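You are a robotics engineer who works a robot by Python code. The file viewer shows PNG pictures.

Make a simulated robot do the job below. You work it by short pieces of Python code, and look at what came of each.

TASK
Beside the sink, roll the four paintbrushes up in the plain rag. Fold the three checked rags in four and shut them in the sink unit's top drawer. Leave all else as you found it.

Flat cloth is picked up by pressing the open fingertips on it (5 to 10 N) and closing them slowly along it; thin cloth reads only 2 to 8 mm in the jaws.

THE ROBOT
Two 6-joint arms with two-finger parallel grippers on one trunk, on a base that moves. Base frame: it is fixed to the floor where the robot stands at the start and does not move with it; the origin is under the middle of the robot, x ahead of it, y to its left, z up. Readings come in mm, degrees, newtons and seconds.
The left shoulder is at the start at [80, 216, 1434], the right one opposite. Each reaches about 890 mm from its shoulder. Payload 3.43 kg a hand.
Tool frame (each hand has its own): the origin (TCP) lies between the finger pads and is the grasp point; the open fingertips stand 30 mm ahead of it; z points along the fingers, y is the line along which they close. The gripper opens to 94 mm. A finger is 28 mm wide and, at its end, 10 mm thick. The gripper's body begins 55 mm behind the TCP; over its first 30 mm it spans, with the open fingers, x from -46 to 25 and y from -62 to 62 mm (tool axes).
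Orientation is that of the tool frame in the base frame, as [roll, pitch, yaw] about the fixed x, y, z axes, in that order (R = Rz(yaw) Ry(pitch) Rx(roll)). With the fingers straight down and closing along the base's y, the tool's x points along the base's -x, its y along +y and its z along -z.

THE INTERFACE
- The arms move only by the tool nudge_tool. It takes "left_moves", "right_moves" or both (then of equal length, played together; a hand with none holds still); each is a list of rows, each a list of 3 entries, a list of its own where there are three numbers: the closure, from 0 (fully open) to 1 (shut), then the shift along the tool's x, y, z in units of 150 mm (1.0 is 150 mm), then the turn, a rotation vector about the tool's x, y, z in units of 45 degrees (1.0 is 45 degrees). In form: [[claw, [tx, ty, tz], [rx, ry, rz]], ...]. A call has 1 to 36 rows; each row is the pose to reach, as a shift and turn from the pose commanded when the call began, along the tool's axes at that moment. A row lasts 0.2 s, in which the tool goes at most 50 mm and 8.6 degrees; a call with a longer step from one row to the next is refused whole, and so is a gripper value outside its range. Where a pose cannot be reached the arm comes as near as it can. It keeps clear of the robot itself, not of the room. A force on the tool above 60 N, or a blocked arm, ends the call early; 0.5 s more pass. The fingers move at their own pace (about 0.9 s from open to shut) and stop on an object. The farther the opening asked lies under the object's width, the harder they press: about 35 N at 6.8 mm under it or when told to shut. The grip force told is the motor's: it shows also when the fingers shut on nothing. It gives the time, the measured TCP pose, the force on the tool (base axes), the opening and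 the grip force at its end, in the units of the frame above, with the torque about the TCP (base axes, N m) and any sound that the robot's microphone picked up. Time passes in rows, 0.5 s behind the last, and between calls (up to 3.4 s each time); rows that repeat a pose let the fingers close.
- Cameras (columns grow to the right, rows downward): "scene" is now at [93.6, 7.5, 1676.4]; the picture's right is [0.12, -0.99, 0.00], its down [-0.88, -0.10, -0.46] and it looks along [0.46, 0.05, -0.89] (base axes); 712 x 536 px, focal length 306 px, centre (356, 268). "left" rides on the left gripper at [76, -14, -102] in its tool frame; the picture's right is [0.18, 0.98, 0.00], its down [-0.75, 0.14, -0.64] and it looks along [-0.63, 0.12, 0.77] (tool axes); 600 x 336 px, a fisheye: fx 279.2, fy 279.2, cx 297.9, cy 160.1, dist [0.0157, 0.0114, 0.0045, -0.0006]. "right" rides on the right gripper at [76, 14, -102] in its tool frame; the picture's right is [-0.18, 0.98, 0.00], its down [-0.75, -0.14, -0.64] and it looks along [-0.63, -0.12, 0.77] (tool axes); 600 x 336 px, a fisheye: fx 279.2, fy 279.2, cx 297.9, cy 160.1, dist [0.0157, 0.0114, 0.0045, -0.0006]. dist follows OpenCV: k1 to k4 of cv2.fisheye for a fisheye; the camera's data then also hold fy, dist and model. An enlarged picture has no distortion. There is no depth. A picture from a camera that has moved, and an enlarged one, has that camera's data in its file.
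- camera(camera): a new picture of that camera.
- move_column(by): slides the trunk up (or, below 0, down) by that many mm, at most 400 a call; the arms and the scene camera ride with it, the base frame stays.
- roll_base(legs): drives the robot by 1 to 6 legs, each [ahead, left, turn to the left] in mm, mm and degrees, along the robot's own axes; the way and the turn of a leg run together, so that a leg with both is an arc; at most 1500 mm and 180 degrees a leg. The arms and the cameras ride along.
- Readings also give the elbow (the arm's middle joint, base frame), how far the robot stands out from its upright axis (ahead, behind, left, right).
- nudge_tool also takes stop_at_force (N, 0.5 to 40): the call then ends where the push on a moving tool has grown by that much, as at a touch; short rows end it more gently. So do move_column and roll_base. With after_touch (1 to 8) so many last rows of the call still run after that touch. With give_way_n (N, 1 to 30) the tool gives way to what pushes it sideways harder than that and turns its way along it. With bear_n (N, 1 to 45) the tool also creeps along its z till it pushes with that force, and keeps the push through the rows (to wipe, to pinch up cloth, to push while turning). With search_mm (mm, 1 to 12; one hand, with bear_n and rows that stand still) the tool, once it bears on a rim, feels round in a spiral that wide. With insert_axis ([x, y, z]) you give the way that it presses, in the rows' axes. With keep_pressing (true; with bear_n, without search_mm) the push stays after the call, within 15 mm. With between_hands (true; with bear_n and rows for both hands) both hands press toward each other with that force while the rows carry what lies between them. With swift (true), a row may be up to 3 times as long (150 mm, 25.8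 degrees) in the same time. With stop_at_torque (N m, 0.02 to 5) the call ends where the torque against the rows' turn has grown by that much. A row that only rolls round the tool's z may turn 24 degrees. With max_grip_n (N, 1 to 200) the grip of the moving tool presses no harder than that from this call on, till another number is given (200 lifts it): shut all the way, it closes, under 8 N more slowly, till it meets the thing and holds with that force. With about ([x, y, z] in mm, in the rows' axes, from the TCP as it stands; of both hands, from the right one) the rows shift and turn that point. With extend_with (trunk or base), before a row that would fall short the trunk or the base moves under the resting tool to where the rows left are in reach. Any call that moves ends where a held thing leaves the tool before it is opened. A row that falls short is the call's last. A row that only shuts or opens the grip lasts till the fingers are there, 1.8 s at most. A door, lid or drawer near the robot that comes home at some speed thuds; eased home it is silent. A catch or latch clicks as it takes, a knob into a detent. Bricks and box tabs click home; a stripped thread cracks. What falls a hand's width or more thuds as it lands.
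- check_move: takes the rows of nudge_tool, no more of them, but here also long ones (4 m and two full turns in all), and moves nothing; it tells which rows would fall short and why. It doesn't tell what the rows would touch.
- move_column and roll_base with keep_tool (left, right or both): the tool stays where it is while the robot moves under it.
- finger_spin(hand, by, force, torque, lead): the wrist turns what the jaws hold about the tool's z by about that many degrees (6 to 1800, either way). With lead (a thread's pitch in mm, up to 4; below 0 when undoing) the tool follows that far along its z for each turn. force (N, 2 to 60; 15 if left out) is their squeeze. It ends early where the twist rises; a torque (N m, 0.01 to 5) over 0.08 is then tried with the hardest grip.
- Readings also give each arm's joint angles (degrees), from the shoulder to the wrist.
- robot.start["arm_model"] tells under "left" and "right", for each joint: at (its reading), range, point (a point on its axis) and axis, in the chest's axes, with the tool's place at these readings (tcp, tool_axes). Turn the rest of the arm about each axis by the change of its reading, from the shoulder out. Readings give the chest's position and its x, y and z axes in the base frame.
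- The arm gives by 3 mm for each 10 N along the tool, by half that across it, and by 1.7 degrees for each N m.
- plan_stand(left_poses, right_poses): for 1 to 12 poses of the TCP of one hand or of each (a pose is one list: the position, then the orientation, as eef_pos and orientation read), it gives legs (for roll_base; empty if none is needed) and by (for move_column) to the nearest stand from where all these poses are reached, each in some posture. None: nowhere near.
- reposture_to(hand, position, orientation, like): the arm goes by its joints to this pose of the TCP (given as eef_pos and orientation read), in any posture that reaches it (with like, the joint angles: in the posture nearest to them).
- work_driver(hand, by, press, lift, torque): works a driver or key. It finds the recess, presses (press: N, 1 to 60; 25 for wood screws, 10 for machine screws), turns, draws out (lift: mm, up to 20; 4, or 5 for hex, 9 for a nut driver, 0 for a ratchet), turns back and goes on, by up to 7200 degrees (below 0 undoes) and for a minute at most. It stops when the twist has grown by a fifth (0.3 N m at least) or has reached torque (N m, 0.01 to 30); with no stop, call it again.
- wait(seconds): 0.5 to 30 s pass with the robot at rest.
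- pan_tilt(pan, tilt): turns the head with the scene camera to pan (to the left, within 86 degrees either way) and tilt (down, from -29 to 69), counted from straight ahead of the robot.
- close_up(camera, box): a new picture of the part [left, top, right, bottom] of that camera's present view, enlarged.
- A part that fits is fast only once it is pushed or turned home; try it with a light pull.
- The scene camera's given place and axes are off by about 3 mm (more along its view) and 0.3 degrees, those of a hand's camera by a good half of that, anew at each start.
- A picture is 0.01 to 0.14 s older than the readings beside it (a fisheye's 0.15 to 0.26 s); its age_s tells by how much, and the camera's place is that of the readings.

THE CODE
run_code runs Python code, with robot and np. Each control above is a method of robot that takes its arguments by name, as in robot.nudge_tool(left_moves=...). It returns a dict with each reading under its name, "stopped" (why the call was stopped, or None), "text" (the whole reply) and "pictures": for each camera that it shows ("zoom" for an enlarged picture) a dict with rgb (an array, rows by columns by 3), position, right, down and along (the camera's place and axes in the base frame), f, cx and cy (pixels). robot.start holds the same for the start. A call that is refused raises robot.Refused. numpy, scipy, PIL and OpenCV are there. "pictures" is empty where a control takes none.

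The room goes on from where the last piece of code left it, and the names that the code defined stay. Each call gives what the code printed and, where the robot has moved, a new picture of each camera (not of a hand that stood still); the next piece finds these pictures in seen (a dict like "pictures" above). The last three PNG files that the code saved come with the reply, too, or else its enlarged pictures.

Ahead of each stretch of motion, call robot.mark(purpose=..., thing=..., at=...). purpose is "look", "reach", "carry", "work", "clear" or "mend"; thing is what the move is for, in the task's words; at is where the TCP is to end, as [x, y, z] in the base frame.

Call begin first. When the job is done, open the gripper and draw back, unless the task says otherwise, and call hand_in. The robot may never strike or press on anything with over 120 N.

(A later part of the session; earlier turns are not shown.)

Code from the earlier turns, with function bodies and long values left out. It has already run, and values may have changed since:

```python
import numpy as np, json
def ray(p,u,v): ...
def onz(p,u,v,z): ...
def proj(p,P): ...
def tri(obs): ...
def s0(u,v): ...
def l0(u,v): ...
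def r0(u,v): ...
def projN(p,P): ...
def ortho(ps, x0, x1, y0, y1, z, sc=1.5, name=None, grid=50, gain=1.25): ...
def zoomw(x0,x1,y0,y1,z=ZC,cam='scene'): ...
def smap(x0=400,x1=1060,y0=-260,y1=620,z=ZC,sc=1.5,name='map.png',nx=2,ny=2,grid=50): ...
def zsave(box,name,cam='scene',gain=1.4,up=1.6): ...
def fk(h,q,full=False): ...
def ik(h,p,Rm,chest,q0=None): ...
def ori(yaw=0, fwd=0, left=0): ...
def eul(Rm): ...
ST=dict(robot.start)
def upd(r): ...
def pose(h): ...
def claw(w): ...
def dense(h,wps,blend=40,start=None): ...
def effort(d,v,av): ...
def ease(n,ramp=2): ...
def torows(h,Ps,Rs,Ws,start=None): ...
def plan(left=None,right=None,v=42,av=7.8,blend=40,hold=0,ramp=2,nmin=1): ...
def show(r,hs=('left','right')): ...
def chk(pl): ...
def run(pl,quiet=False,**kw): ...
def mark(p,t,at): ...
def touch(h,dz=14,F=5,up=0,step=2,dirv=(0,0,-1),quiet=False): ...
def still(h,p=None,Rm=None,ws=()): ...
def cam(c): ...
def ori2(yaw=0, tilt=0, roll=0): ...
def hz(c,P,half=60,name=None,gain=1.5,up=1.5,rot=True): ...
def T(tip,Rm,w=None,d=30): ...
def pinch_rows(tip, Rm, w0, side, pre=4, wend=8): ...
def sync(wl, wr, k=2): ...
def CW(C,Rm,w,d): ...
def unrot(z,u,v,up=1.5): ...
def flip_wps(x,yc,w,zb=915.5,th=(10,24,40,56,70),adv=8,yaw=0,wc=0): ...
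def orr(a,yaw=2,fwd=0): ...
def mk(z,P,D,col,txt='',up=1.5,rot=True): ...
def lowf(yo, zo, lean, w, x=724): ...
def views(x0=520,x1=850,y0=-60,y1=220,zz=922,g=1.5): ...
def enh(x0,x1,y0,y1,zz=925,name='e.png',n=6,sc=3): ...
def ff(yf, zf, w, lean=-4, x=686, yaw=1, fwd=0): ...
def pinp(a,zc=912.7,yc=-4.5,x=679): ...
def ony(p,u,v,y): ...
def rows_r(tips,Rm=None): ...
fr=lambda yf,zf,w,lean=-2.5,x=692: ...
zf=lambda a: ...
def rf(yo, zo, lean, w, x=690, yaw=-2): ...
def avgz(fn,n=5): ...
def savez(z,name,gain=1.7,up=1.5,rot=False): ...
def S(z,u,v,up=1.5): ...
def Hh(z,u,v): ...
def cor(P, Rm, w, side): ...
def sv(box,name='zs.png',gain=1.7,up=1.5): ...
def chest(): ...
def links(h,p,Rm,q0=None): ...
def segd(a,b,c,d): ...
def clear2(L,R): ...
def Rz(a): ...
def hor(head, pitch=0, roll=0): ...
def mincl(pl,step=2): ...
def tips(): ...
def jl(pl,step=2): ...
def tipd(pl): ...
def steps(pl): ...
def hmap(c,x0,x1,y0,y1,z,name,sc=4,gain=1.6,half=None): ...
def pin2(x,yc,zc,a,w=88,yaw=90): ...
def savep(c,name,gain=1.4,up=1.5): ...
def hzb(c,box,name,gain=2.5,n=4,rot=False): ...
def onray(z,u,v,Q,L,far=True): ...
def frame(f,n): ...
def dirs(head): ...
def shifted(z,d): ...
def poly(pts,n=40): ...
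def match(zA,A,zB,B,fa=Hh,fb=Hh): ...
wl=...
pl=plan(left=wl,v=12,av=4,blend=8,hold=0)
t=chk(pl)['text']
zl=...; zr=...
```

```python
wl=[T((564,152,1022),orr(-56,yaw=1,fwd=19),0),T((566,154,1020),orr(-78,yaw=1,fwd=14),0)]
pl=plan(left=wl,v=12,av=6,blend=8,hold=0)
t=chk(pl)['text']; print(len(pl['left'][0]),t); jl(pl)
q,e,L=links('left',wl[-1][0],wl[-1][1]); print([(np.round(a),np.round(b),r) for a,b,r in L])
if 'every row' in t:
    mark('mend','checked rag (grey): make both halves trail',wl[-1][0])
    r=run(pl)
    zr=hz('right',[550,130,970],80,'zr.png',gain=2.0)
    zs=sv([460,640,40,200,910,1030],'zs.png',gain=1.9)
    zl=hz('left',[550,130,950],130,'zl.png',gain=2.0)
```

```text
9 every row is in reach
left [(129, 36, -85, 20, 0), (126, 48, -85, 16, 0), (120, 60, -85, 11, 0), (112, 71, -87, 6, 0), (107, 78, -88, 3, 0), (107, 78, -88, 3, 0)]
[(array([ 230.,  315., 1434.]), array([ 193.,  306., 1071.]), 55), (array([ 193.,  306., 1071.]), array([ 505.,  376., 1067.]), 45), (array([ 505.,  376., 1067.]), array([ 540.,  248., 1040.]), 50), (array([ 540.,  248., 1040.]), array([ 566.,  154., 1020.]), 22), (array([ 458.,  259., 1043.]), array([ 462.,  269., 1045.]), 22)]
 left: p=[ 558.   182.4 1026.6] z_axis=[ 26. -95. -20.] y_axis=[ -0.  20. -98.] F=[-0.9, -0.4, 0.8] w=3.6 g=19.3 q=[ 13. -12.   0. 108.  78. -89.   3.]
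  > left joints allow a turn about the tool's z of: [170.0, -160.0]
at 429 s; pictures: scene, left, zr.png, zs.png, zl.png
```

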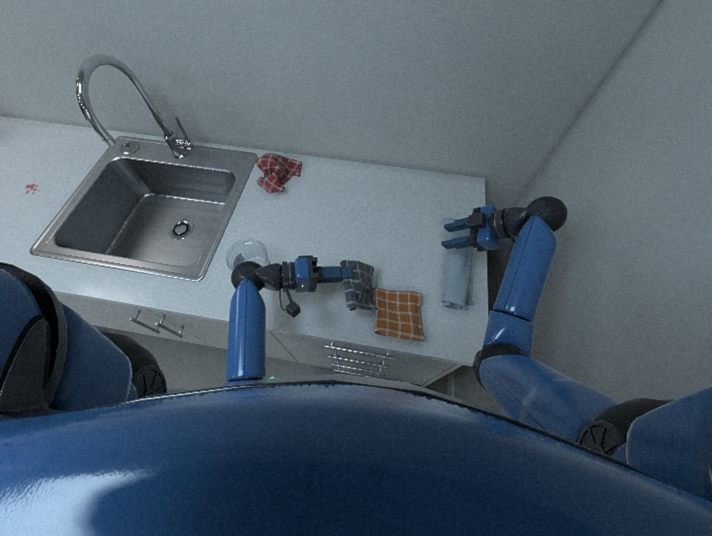

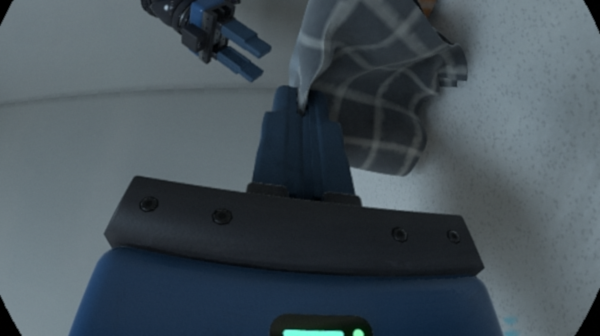

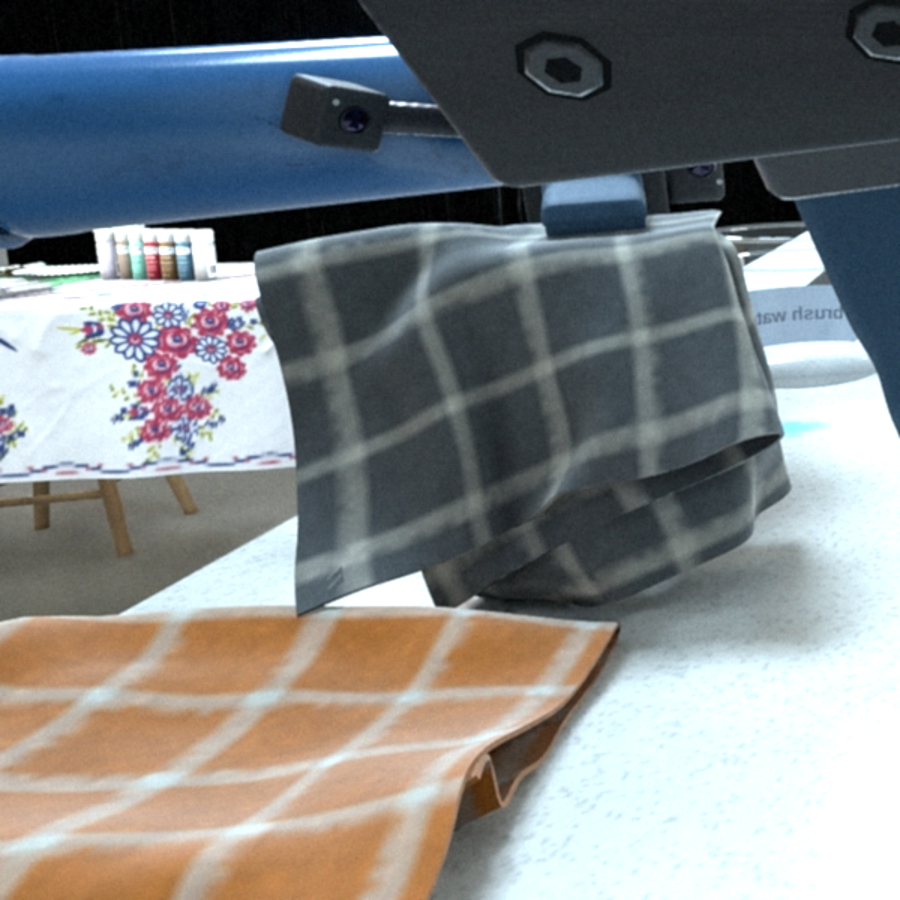

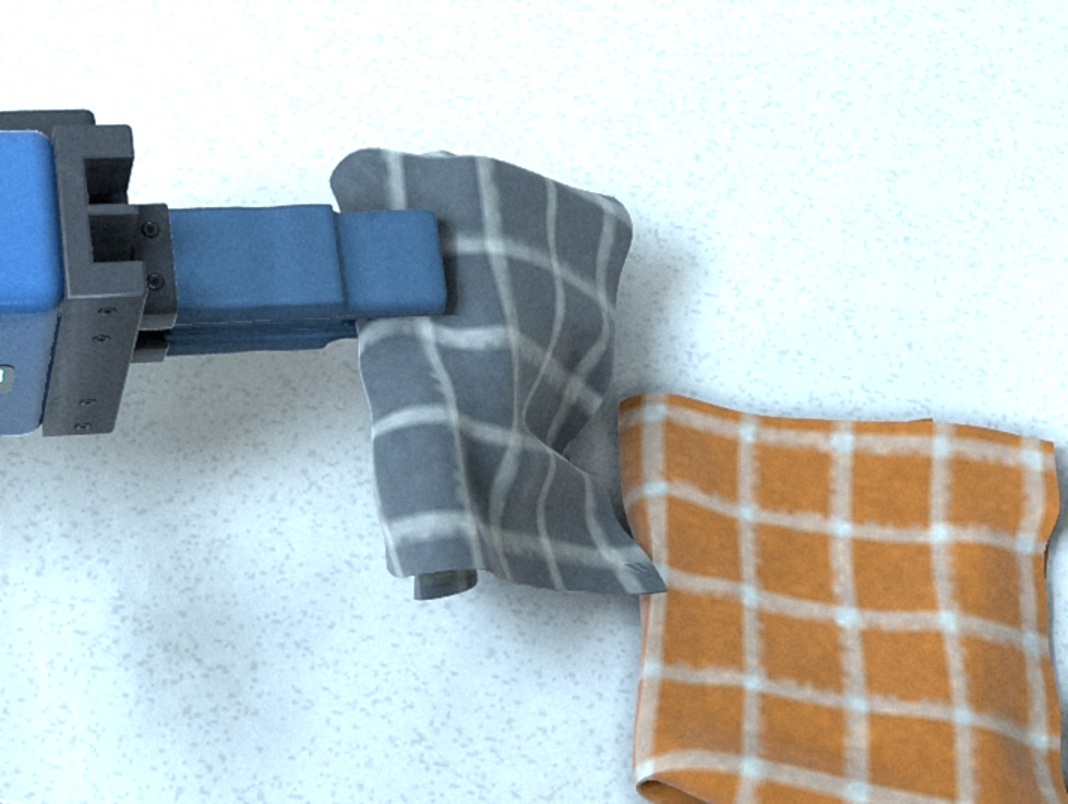

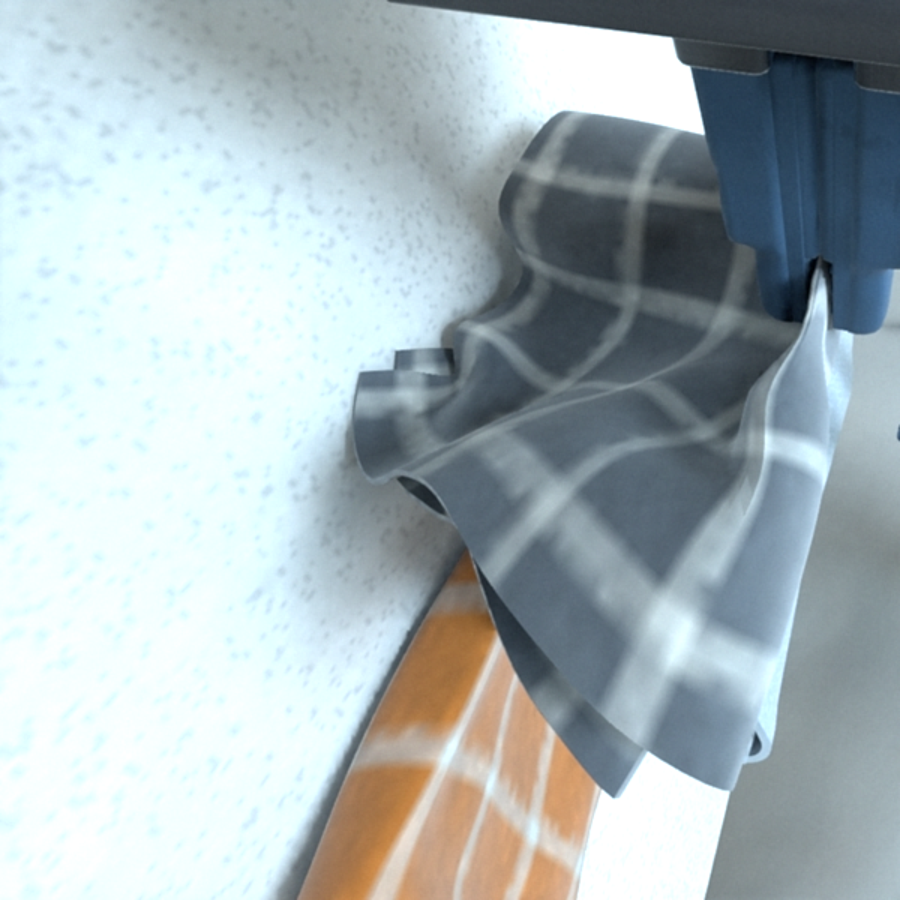

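```python
print(r['text'][:1500])
for tipp,Rm in [((380,175,1045),ori(-90,20,-35)),((380,175,1045),ori(-90,10,-45)),((380,175,1045),ori(-90,25,-22)),((380,175,960),ori(-90,0,-22)),((380,175,960),ori(-90,8,-22)),((450,175,950),ori(-90,-5,-20)),((500,172,935),ori(-90,-10,-15)),((550,168,922),ori(-90,-12,-8))]:
    q,e,L=links('left',T(tipp,Rm)[0],Rm); print(tipp,np.round(q),round(e),'elbow',np.round(L[1][0]),'wrist',np.round(L[2][0]))
```

```text
time: 428.9
left_eef_pos: [558.0, 182.4, 1026.6]
left_orientation: [-101.3, 2.8, -165.4]
left_force: [-0.9, -0.4, 0.8]
left_ft_torque: [0.2, -0.13, 0.28]
left_grip_width: 3.6
left_grasp_force: 19.3
left_joint angles: [12.7, -11.7, 0.0, 107.6, 78.5, -88.7, 3.4]
left_elbow: [193.0, 306.0, 1071.0]
right_eef_pos: [699.5, -94.6, 1033.8]
right_orientation: [-169.9, 41.9, -90.3]
right_force: [-0.9, 0.9, -0.6]
right_ft_torque: [-0.28, -0.12, -0.24]
right_grip_width: 39.1
right_grasp_force: 0.1
right_joint angles: [14.6, 16.7, 0.0, 95.7, 45.0, -105.8, -84.9]
right_elbow: [365.0, -152.0, 1097.0]
left joints allow a turn about the tool's z of: [170.0, -160.0]
trunk travel left (down, up): [-765.0, 75.0]
robot x, y, heading: [148.7, 98.2, 0.2]
stands out: [590.0, 400.0, 380.0, 380.0]
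chest position: [150.0, 99.0, 1433.7]
chest axes: [[1.0, -0.0001, -0.0002], [0.0001, 1.0, 0.0], [0.0002, 0.0, 1.0]]
head pan, tilt: [6.7, 62.5]
(380, 175, 1045) [  5. -46.   0. 147.  41. -81. -89.] 41 elbow [  -6.  296. 1157.] wrist [ 312.  321. 1179.]
(380, 175, 1045) [  15.  -37.    0.  147.   50. -105.  -85.] 12 elbow [  45.  266. 1123.] wrist [ 347.  345. 1195.]
(380, 175, 1045) [-60. -47.   0. 147. -17. -65. -23.] 58 elbow [ 109.  521. 1159.] wrist [ 270.  245. 1179.]
(380, 175, 960) [ -19.  -30.    0.  141.   21. -102.  -65.] 0 elbow [  86.  364. 1103.] wrist [ 380.  263. 1178.]
(380, 175, 960) [-24. -37.   0. 143.  16. -90. -62.] 0 elbow [  60.  391. 1121.] wrist [ 347.  262. 1176.]
(450, 175, 950) [ -14.  -15.    0.  129.   22. -113.  -68.] 0 elbow [ 174.  328. 1074.] wrist [ 471.  255. 1170.]
(500, 172, 935) [ -15.   -5.    0.  117.   19. -115.  -68.] 8 elbow [ 237.  313. 1070.] wrist [ 535.  233. 1155.]
(550, 168, 922) [ -17.    5.    0.  104.   13. -115.  -69.] 12 elbow [ 293.  295. 1076.] wrist [ 591.  202. 1144.]
at 429 s; pictures: none, as the robot has not moved
```

```python
mark('mend','checked rag (grey): lift it clear',pose('left')[0]+[0,0,74])
r=upd(robot.move_column(by=74)); print(r['stopped'],ST['chest position'],tips())
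wl=[T((510,162,1085),ori(-40,16,-52),0),T((420,170,1062),ori(-80,12,-32),0),T((386,172,1030),ori(-90,8,-24),0),T((386,172,966),ori(-90,0,-22),0)]
pl=plan(left=wl,v=26,av=7.5,blend=18,hold=0)
t=chk(pl)['text']; print(len(pl['left'][0]),t); jl(pl)
```

```text
None [149.9, 99.0, 1507.3] [array([ 565.9,  153.7, 1094.4]), array([ 704.8,  -75.2, 1084.8])]
20 every row is in reach
left [(108, 77, -89, 2, 0), (114, 70, -91, -5, 0), (120, 63, -92, -14, 0), (126, 55, -92, -24, 0), (131, 49, -92, -34, 0), (135, 43, -94, -45, 0), (139, 35, -93, -55, 0), (142, 27, -90, -62, 0), (140, 19, -89, -65, 0), (130, 20, -90, -68, 0), (128, 20, -90, -69, 0)]
at 431 s; pictures: scene, right, left
```

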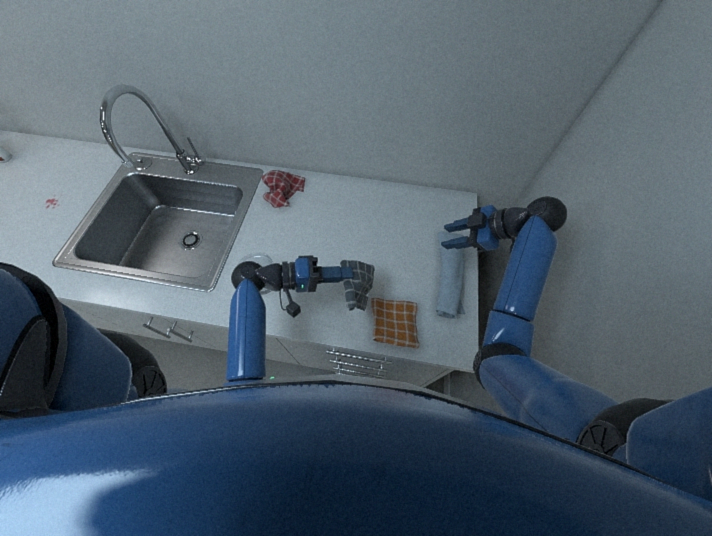

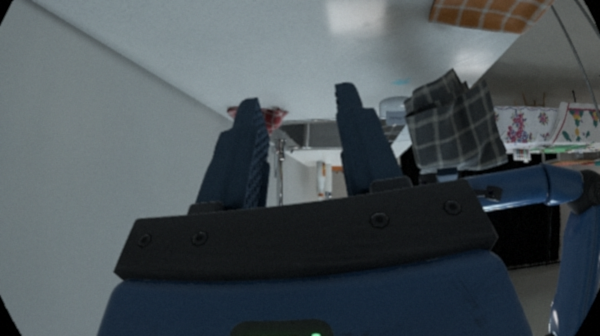

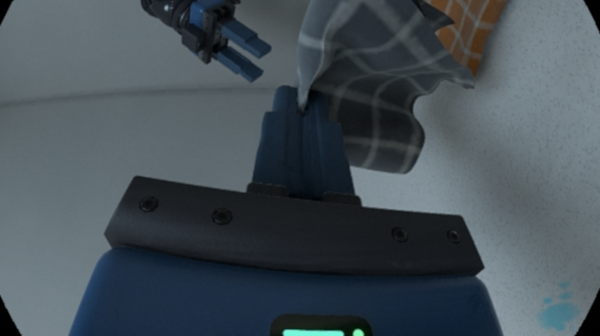

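```python
zr=hz('right',[550,135,1040],80,'zr.png',gain=2.0)
zs=sv([470,640,60,200,980,1100],'zs.png',gain=1.9)
zl=hzb('left',[290,0,500,210],'zl.png',2.2,n=2,rot=True)
```

```text
at 431 s; pictures: zr.png, zs.png, zl.png
```

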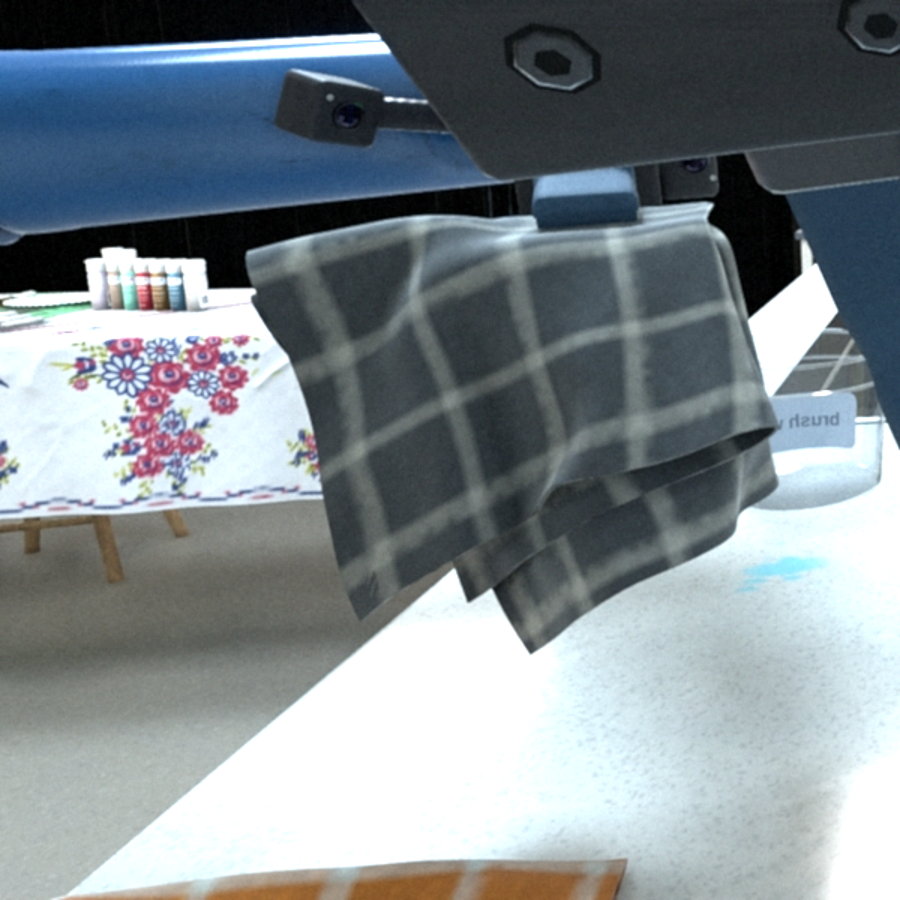

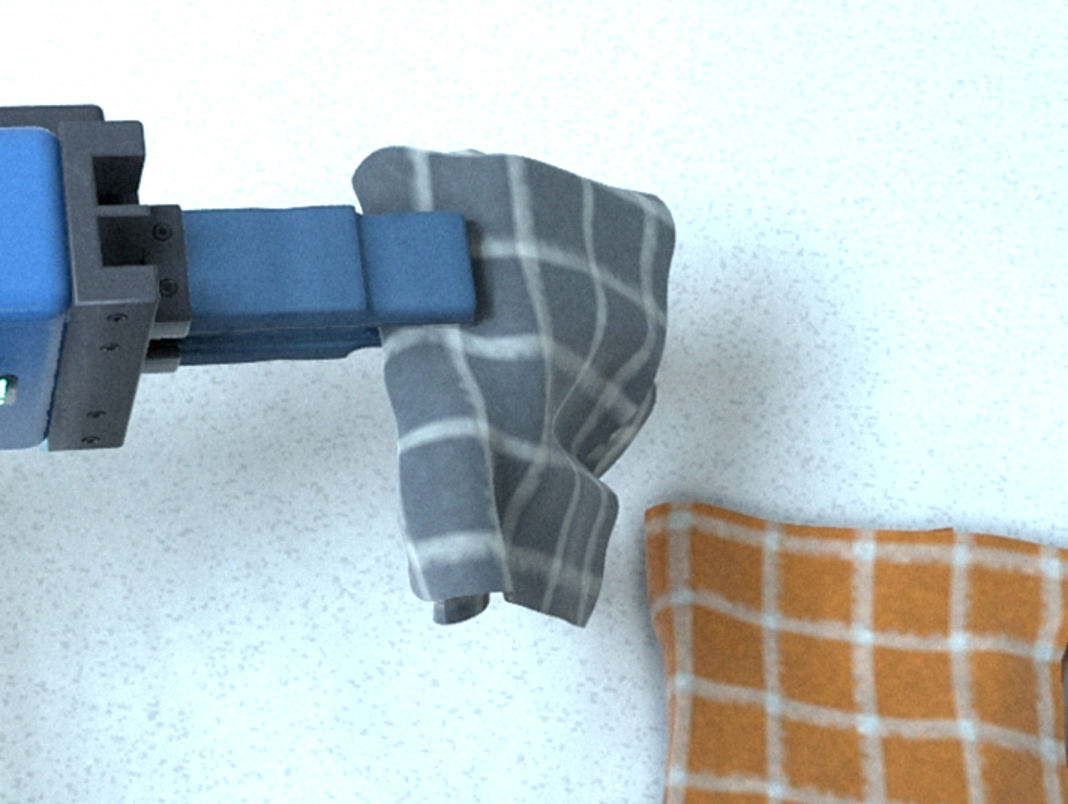

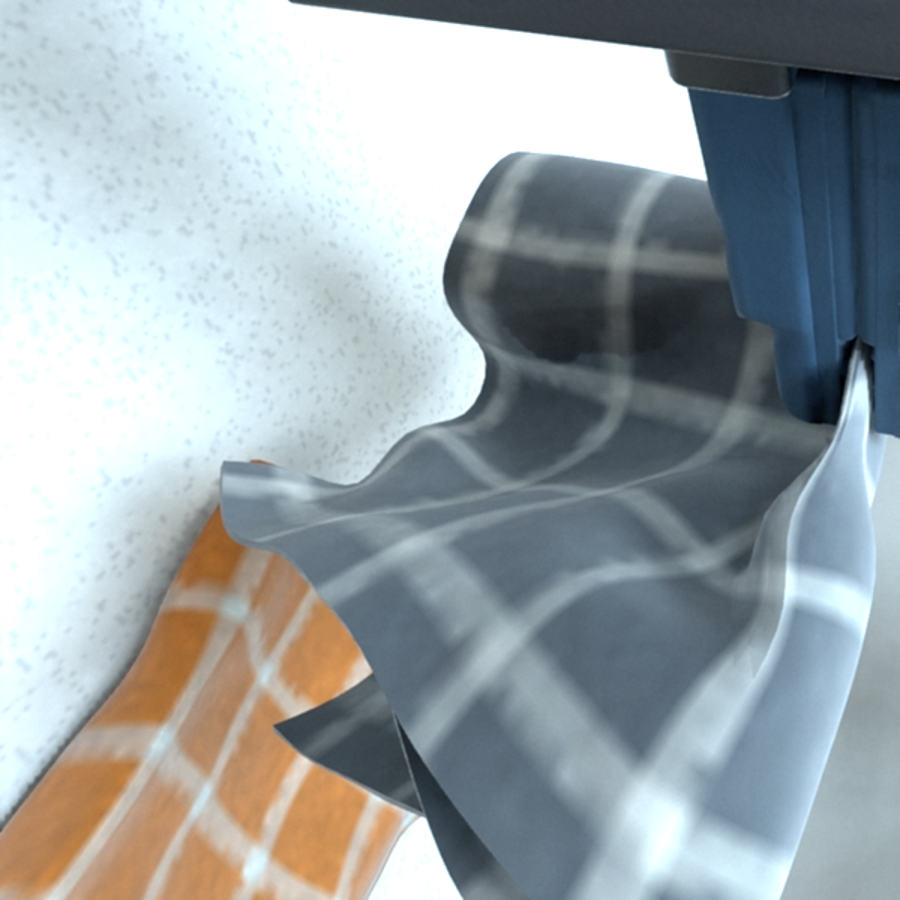

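```python
pl=plan(left=wl,v=26,av=7.5,blend=18,hold=0)
mark('mend','checked rag (grey): bring it before the front edge',wl[-1][0])
r=run(pl)
zl=hzb('left',[170,0,430,260],'zl.png',2.2,n=1,rot=True)
zs=sv([340,480,90,290,860,990],'zs.png',gain=1.9)
```

```text
left: p=[386.1 182.8 993.8] z_axis=[  0. -37. -93.] y_axis=[100.   1.   0.] F=[-1.8, -0.3, -2.0] w=3.6 g=19.7 q=[-20. -31.   0. 129.  20. -90. -69.]
  > left joints allow a turn about the tool's z of: [100.0, -240.0]
at 436 s; pictures: scene, left, zl.png, zs.png
```

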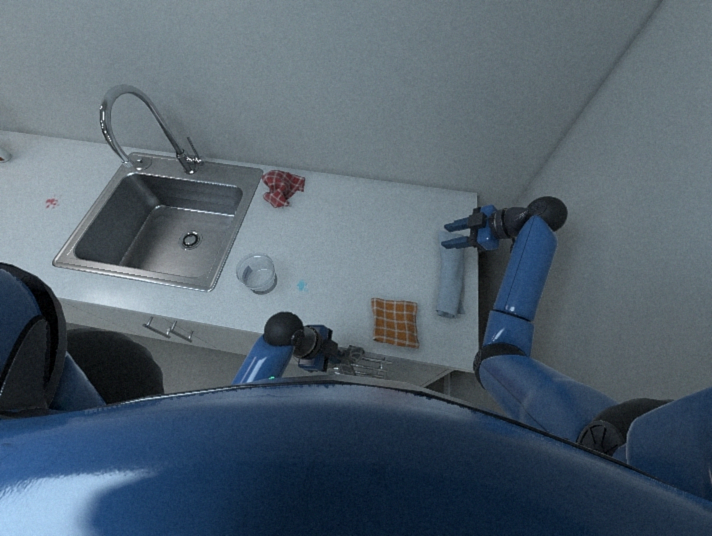

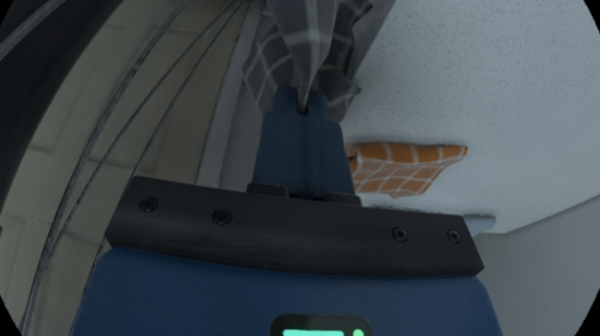

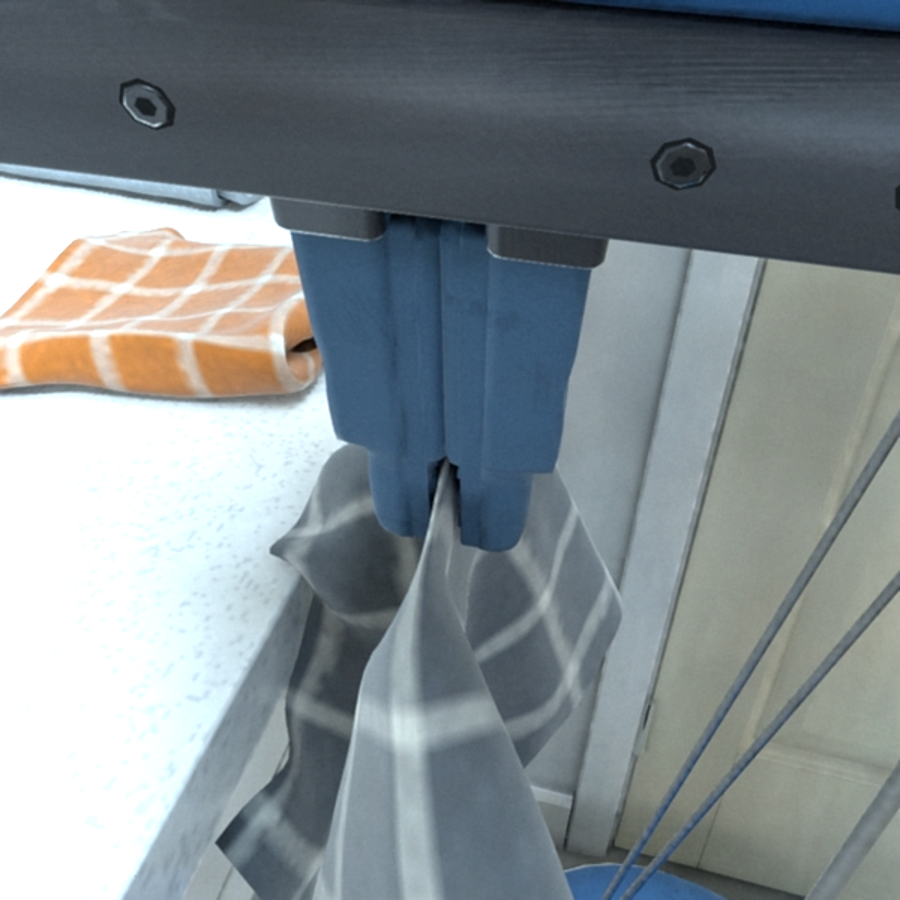

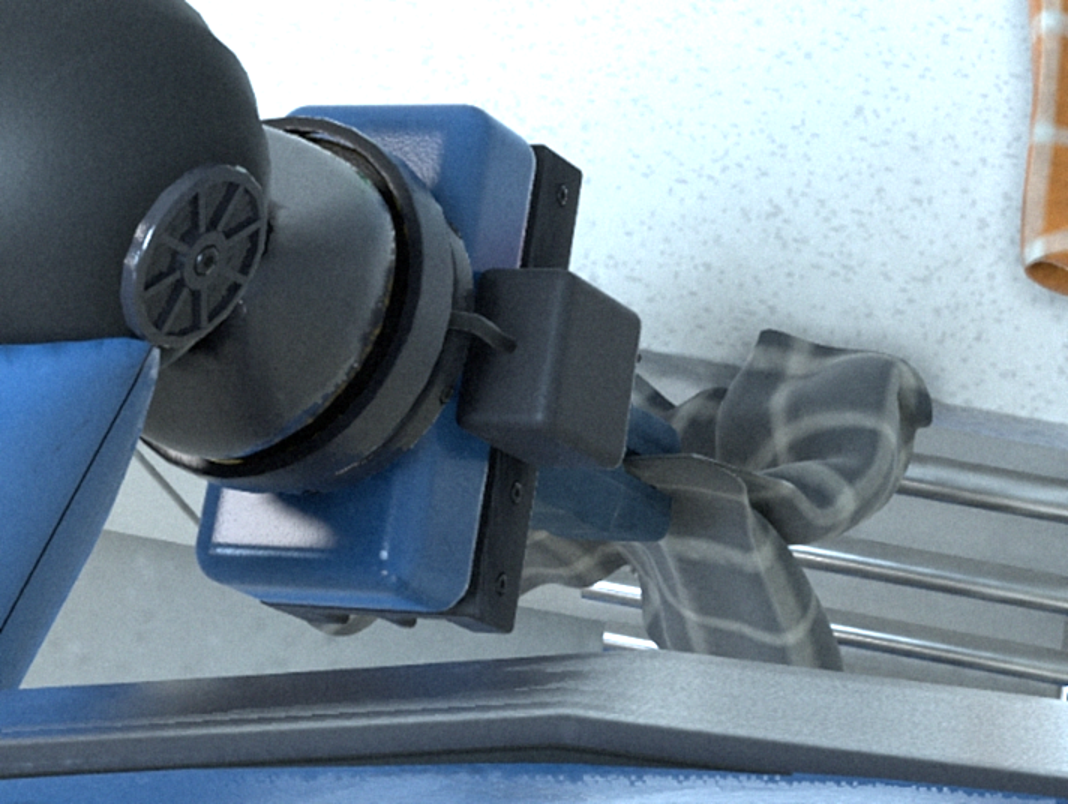

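```python
wl=[T((360,174,960),ori(-90,0,-22),0),T((360,174,946),ori(-90,0,-22),0)]
pl=plan(left=wl,v=14,av=7.5,blend=8,hold=1)
t=chk(pl)['text']; print(len(pl['left'][0]),t); jl(pl)
if 'every row' in t:
    r=run(pl)
    zl=hzb('left',[170,0,430,260],'zl.png',2.2,n=1,rot=True)
    zs=sv([340,480,90,290,860,990],'zs.png',gain=1.9)
```

```text
6 every row is in reach
left [(128, 20, -89, -68, 0), (129, 20, -86, -68, 0), (127, 20, -83, -68, 0), (127, 20, -83, -68, 0)]
 left: p=[360.  185.  973.8] z_axis=[ -0. -37. -93.] y_axis=[100.  -0.   0.] F=[-0.4, -1.3, -0.6] w=3.6 g=20.0 q=[-22. -35.   0. 127.  20. -84. -69.]
  > left joints allow a turn about the tool's z of: [100.0, -240.0]
at 438 s; pictures: scene, left, zl.png, zs.png
```

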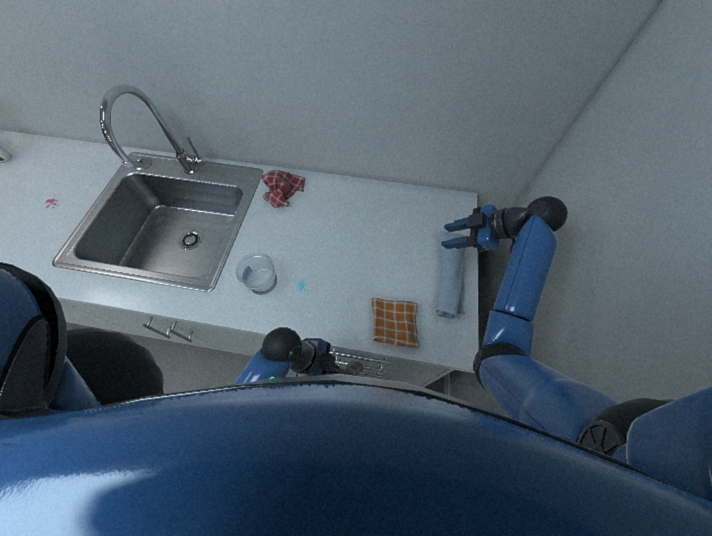

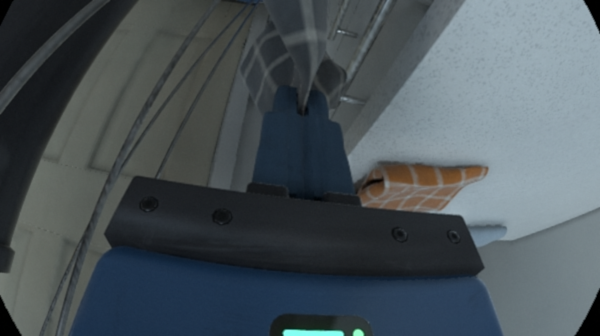

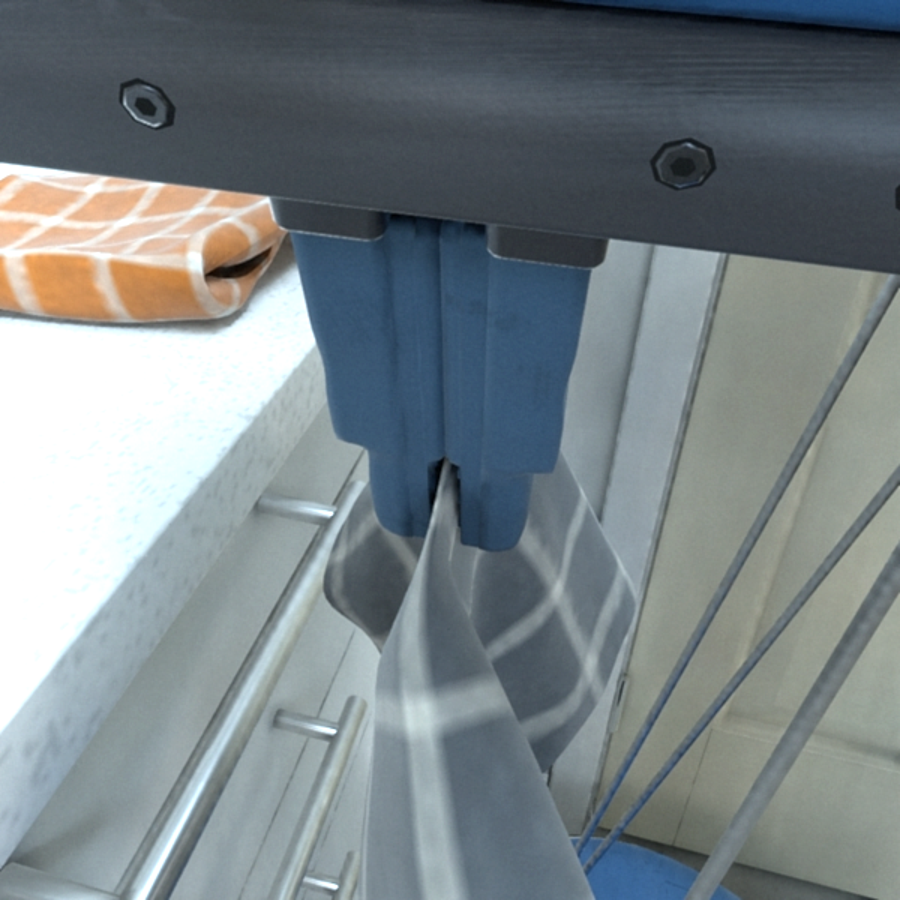

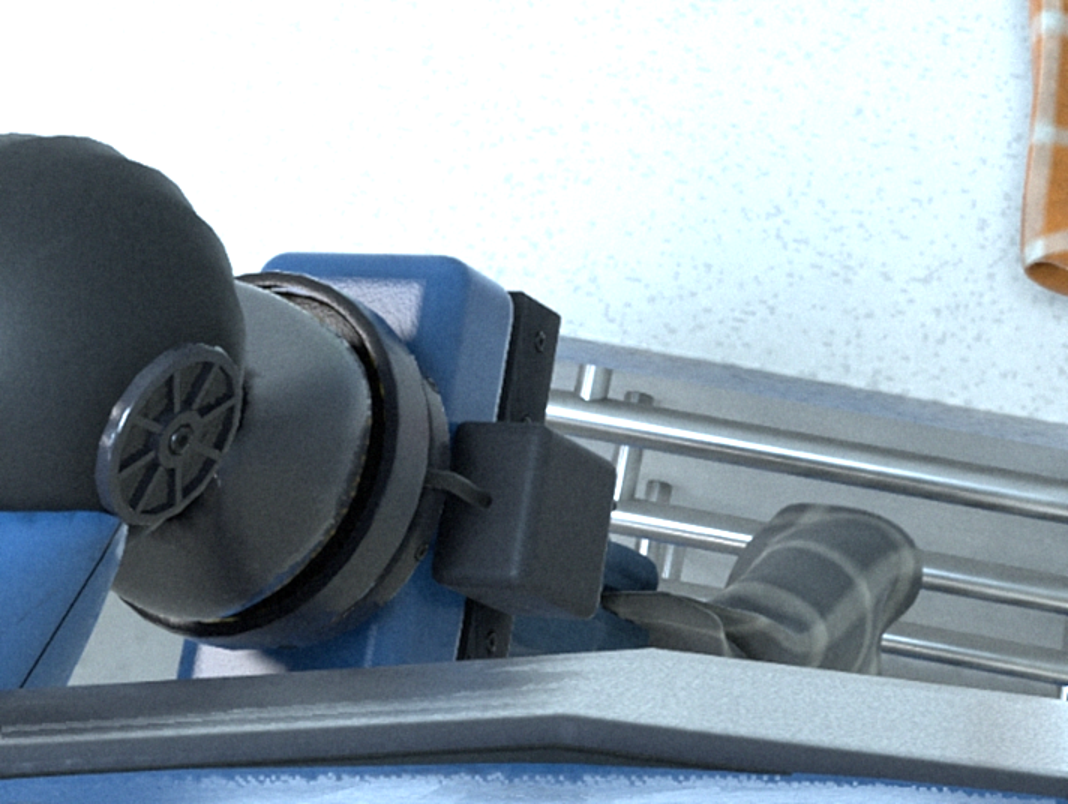

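```python
zl_h=zl; zs_h=zs; pl_h=cam('left')
zl_h2=hzb('left',[300,0,440,140],'zl_h2.png',2.4,n=3,rot=True)
wl=[T((400,172,942),ori(-90,0,-10),0),T((440,170,939),ori(-90,-4,-4),0),T((495,168,933),ori(-90,-12,-2),0),T((556,167,927),ori(-90,-18,-2),0)]
pl=plan(left=wl,v=14,av=5,blend=12,hold=0)
t=chk(pl)['text']; print(len(pl['left'][0]),t); jl(pl)
if 'every row' in t:
    mark('carry','checked rag (grey), folded in four',wl[-1][0])
    r=run(pl)
    zl=hzb('left',[90,0,430,336],'zl.png',2.0,n=1,rot=True)
    zs=sv([420,610,90,290,910,950],'zs.png',gain=1.9)
```

```text
17 every row is in reach
left [(126, 18, -84, -67, 0), (124, 11, -90, -60, 0), (121, 7, -96, -58, 0), (116, 5, -102, -59, 0), (110, 6, -106, -62, 0), (103, 6, -109, -64, 0), (96, 7, -110, -66, 0), (89, 8, -111, -68, 0), (84, 8, -111, -69, 0), (84, 8, -111, -69, 0)]
 left: p=[565.3 168.3 955.8] z_axis=[-31.  -4. -95.] y_axis=[ 95.  -1. -31.] F=[-1.0, -0.7, -0.2] w=3.6 g=19.8 q=[ -19.   10.    0.   85.    8. -112.  -69.]
  > left joints allow a turn about the tool's z of: [100.0, -240.0]
at 443 s; pictures: scene, left, zl_h2.png, zl.png, zs.png
```

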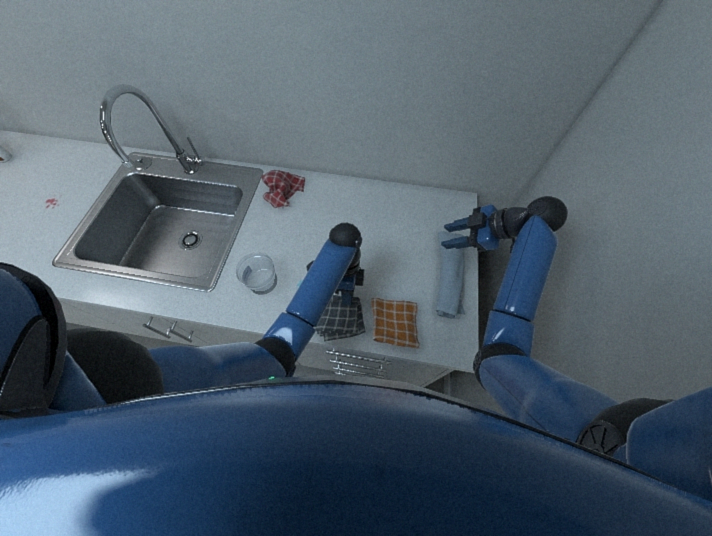

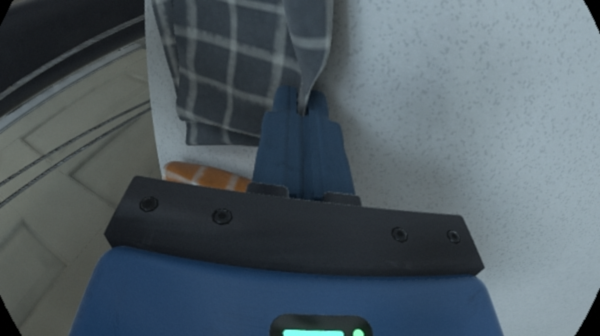

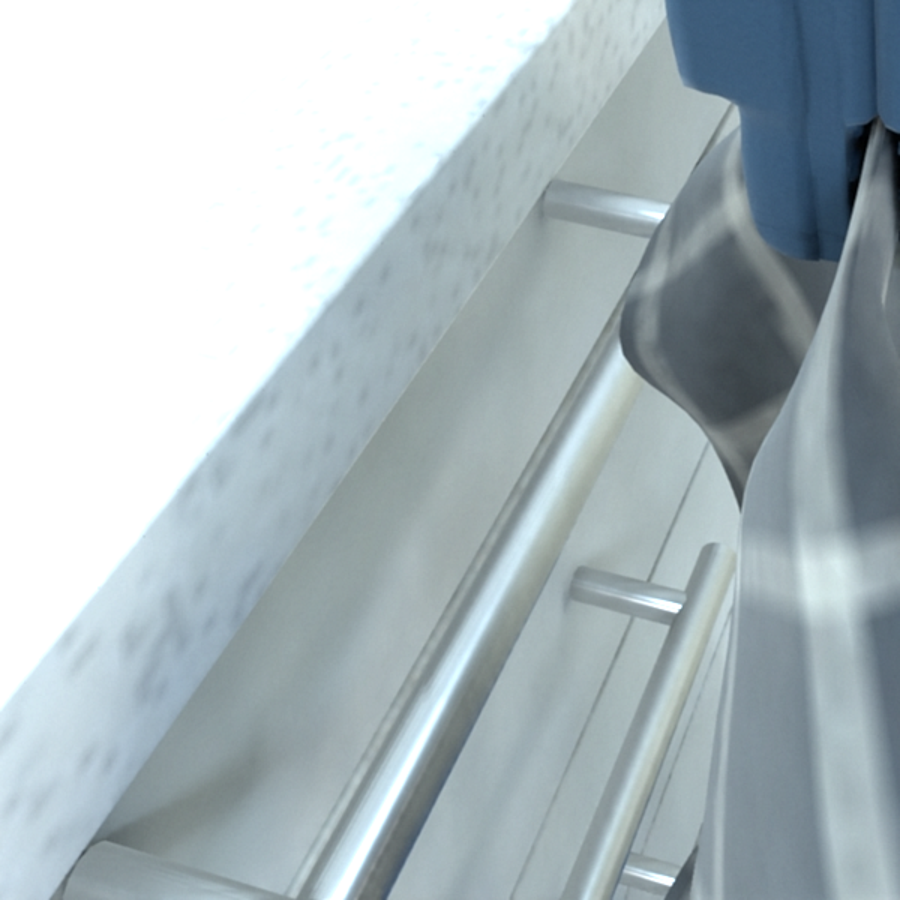

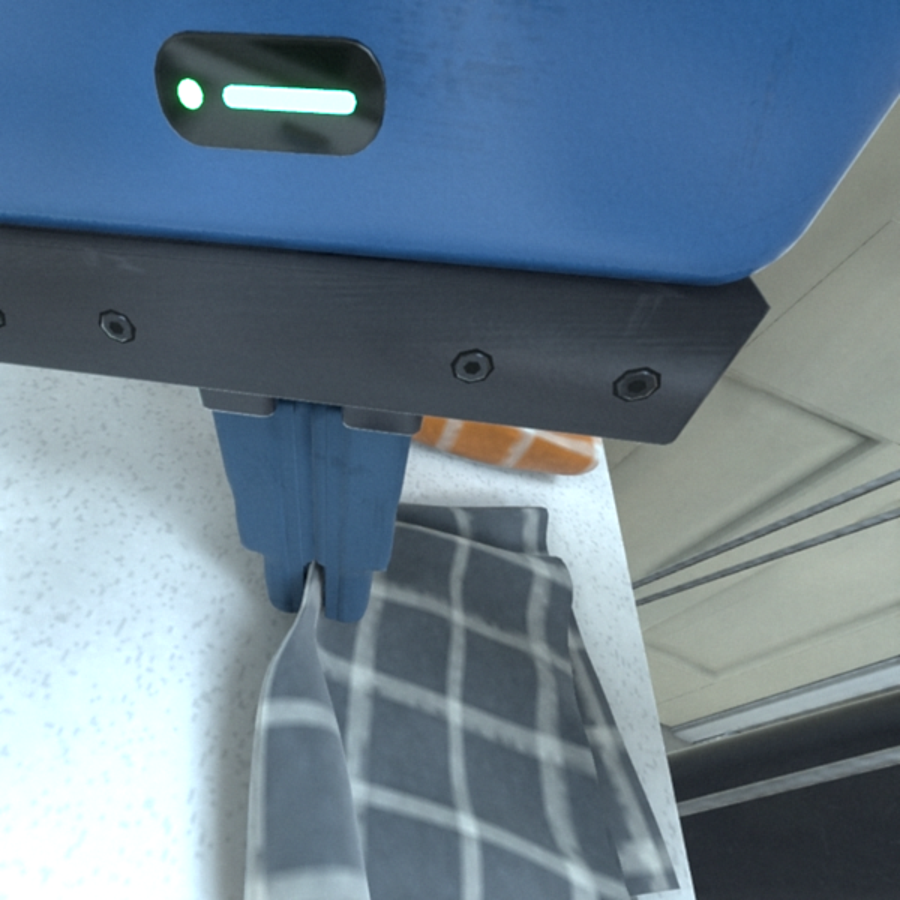

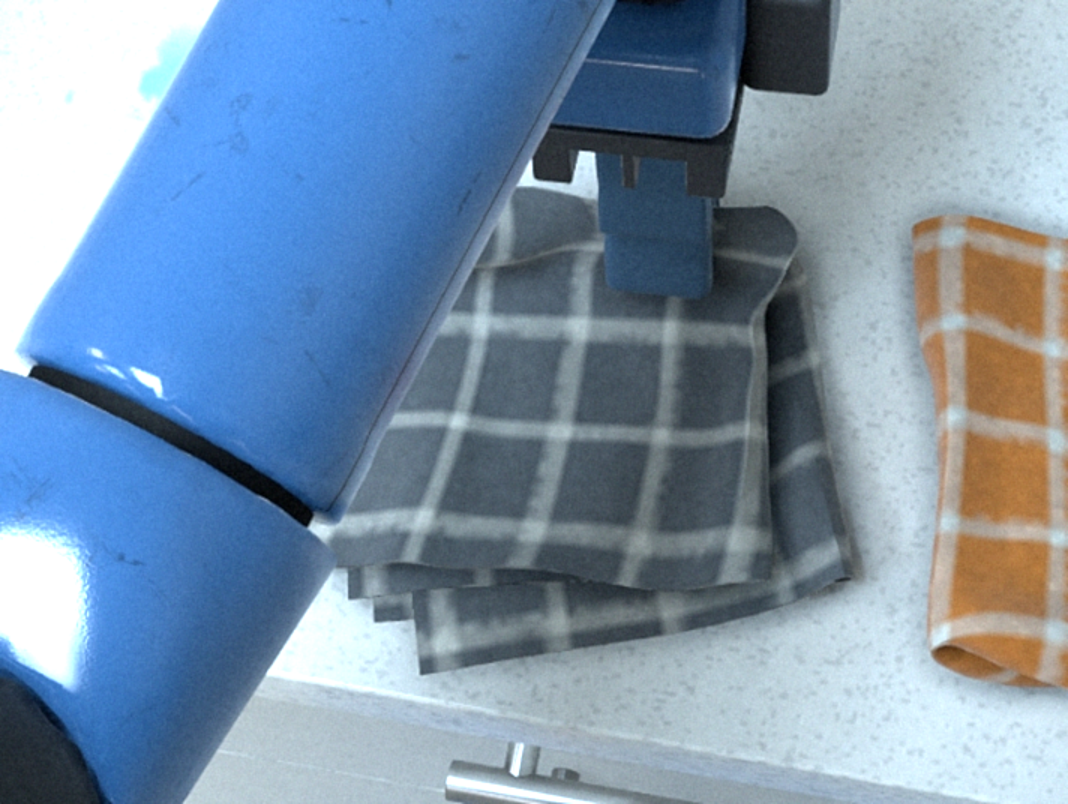

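```python
p,Rm=pose('left'); tp=p+30*Rm[:,2]
pl={'left':([p+[1,0,1],p+[3,0,3],p+[5,0,5]],[Rm]*3,[16.,22.,22.])}
mark('clear','checked rag (grey)',T((630,260,1010),ori(-70,0,-10))[0])
r=run(pl,quiet=True)
wl=[T(tp+[22,0,16],Rm,24),T(tp+[45,8,34],ori(-90,-12,-4),28),T((635,255,1010),ori(-70,4,-12),34)]
pl=plan(left=wl,v=22,av=6,blend=12,hold=0)
t=chk(pl)['text']; print(len(pl['left'][0]),t)
if 'every row' in t:
    r=run(pl)
    z=zoomw(420,620,80,300,916); ortho([z],415,625,70,310,916,sc=4,name='o.png',grid=20,gain=1.7)
    zl=hz('left',[520,190,915],110,'zl.png',gain=2.0)
```

```text
9 every row is in reach
 left: p=[ 632.2  261.2 1039.6] z_axis=[  7. -21. -98.] y_axis=[94. 35. -0.] F=[0.5, -1.9, 1.5] w=32.8 g=0.0 q=[  -2.    7.    0.  106.   12. -108.  -64.]
  > left joints allow a turn about the tool's z of: [100.0, -230.0]
at 446 s; pictures: scene, left, o.png, zl.png
```

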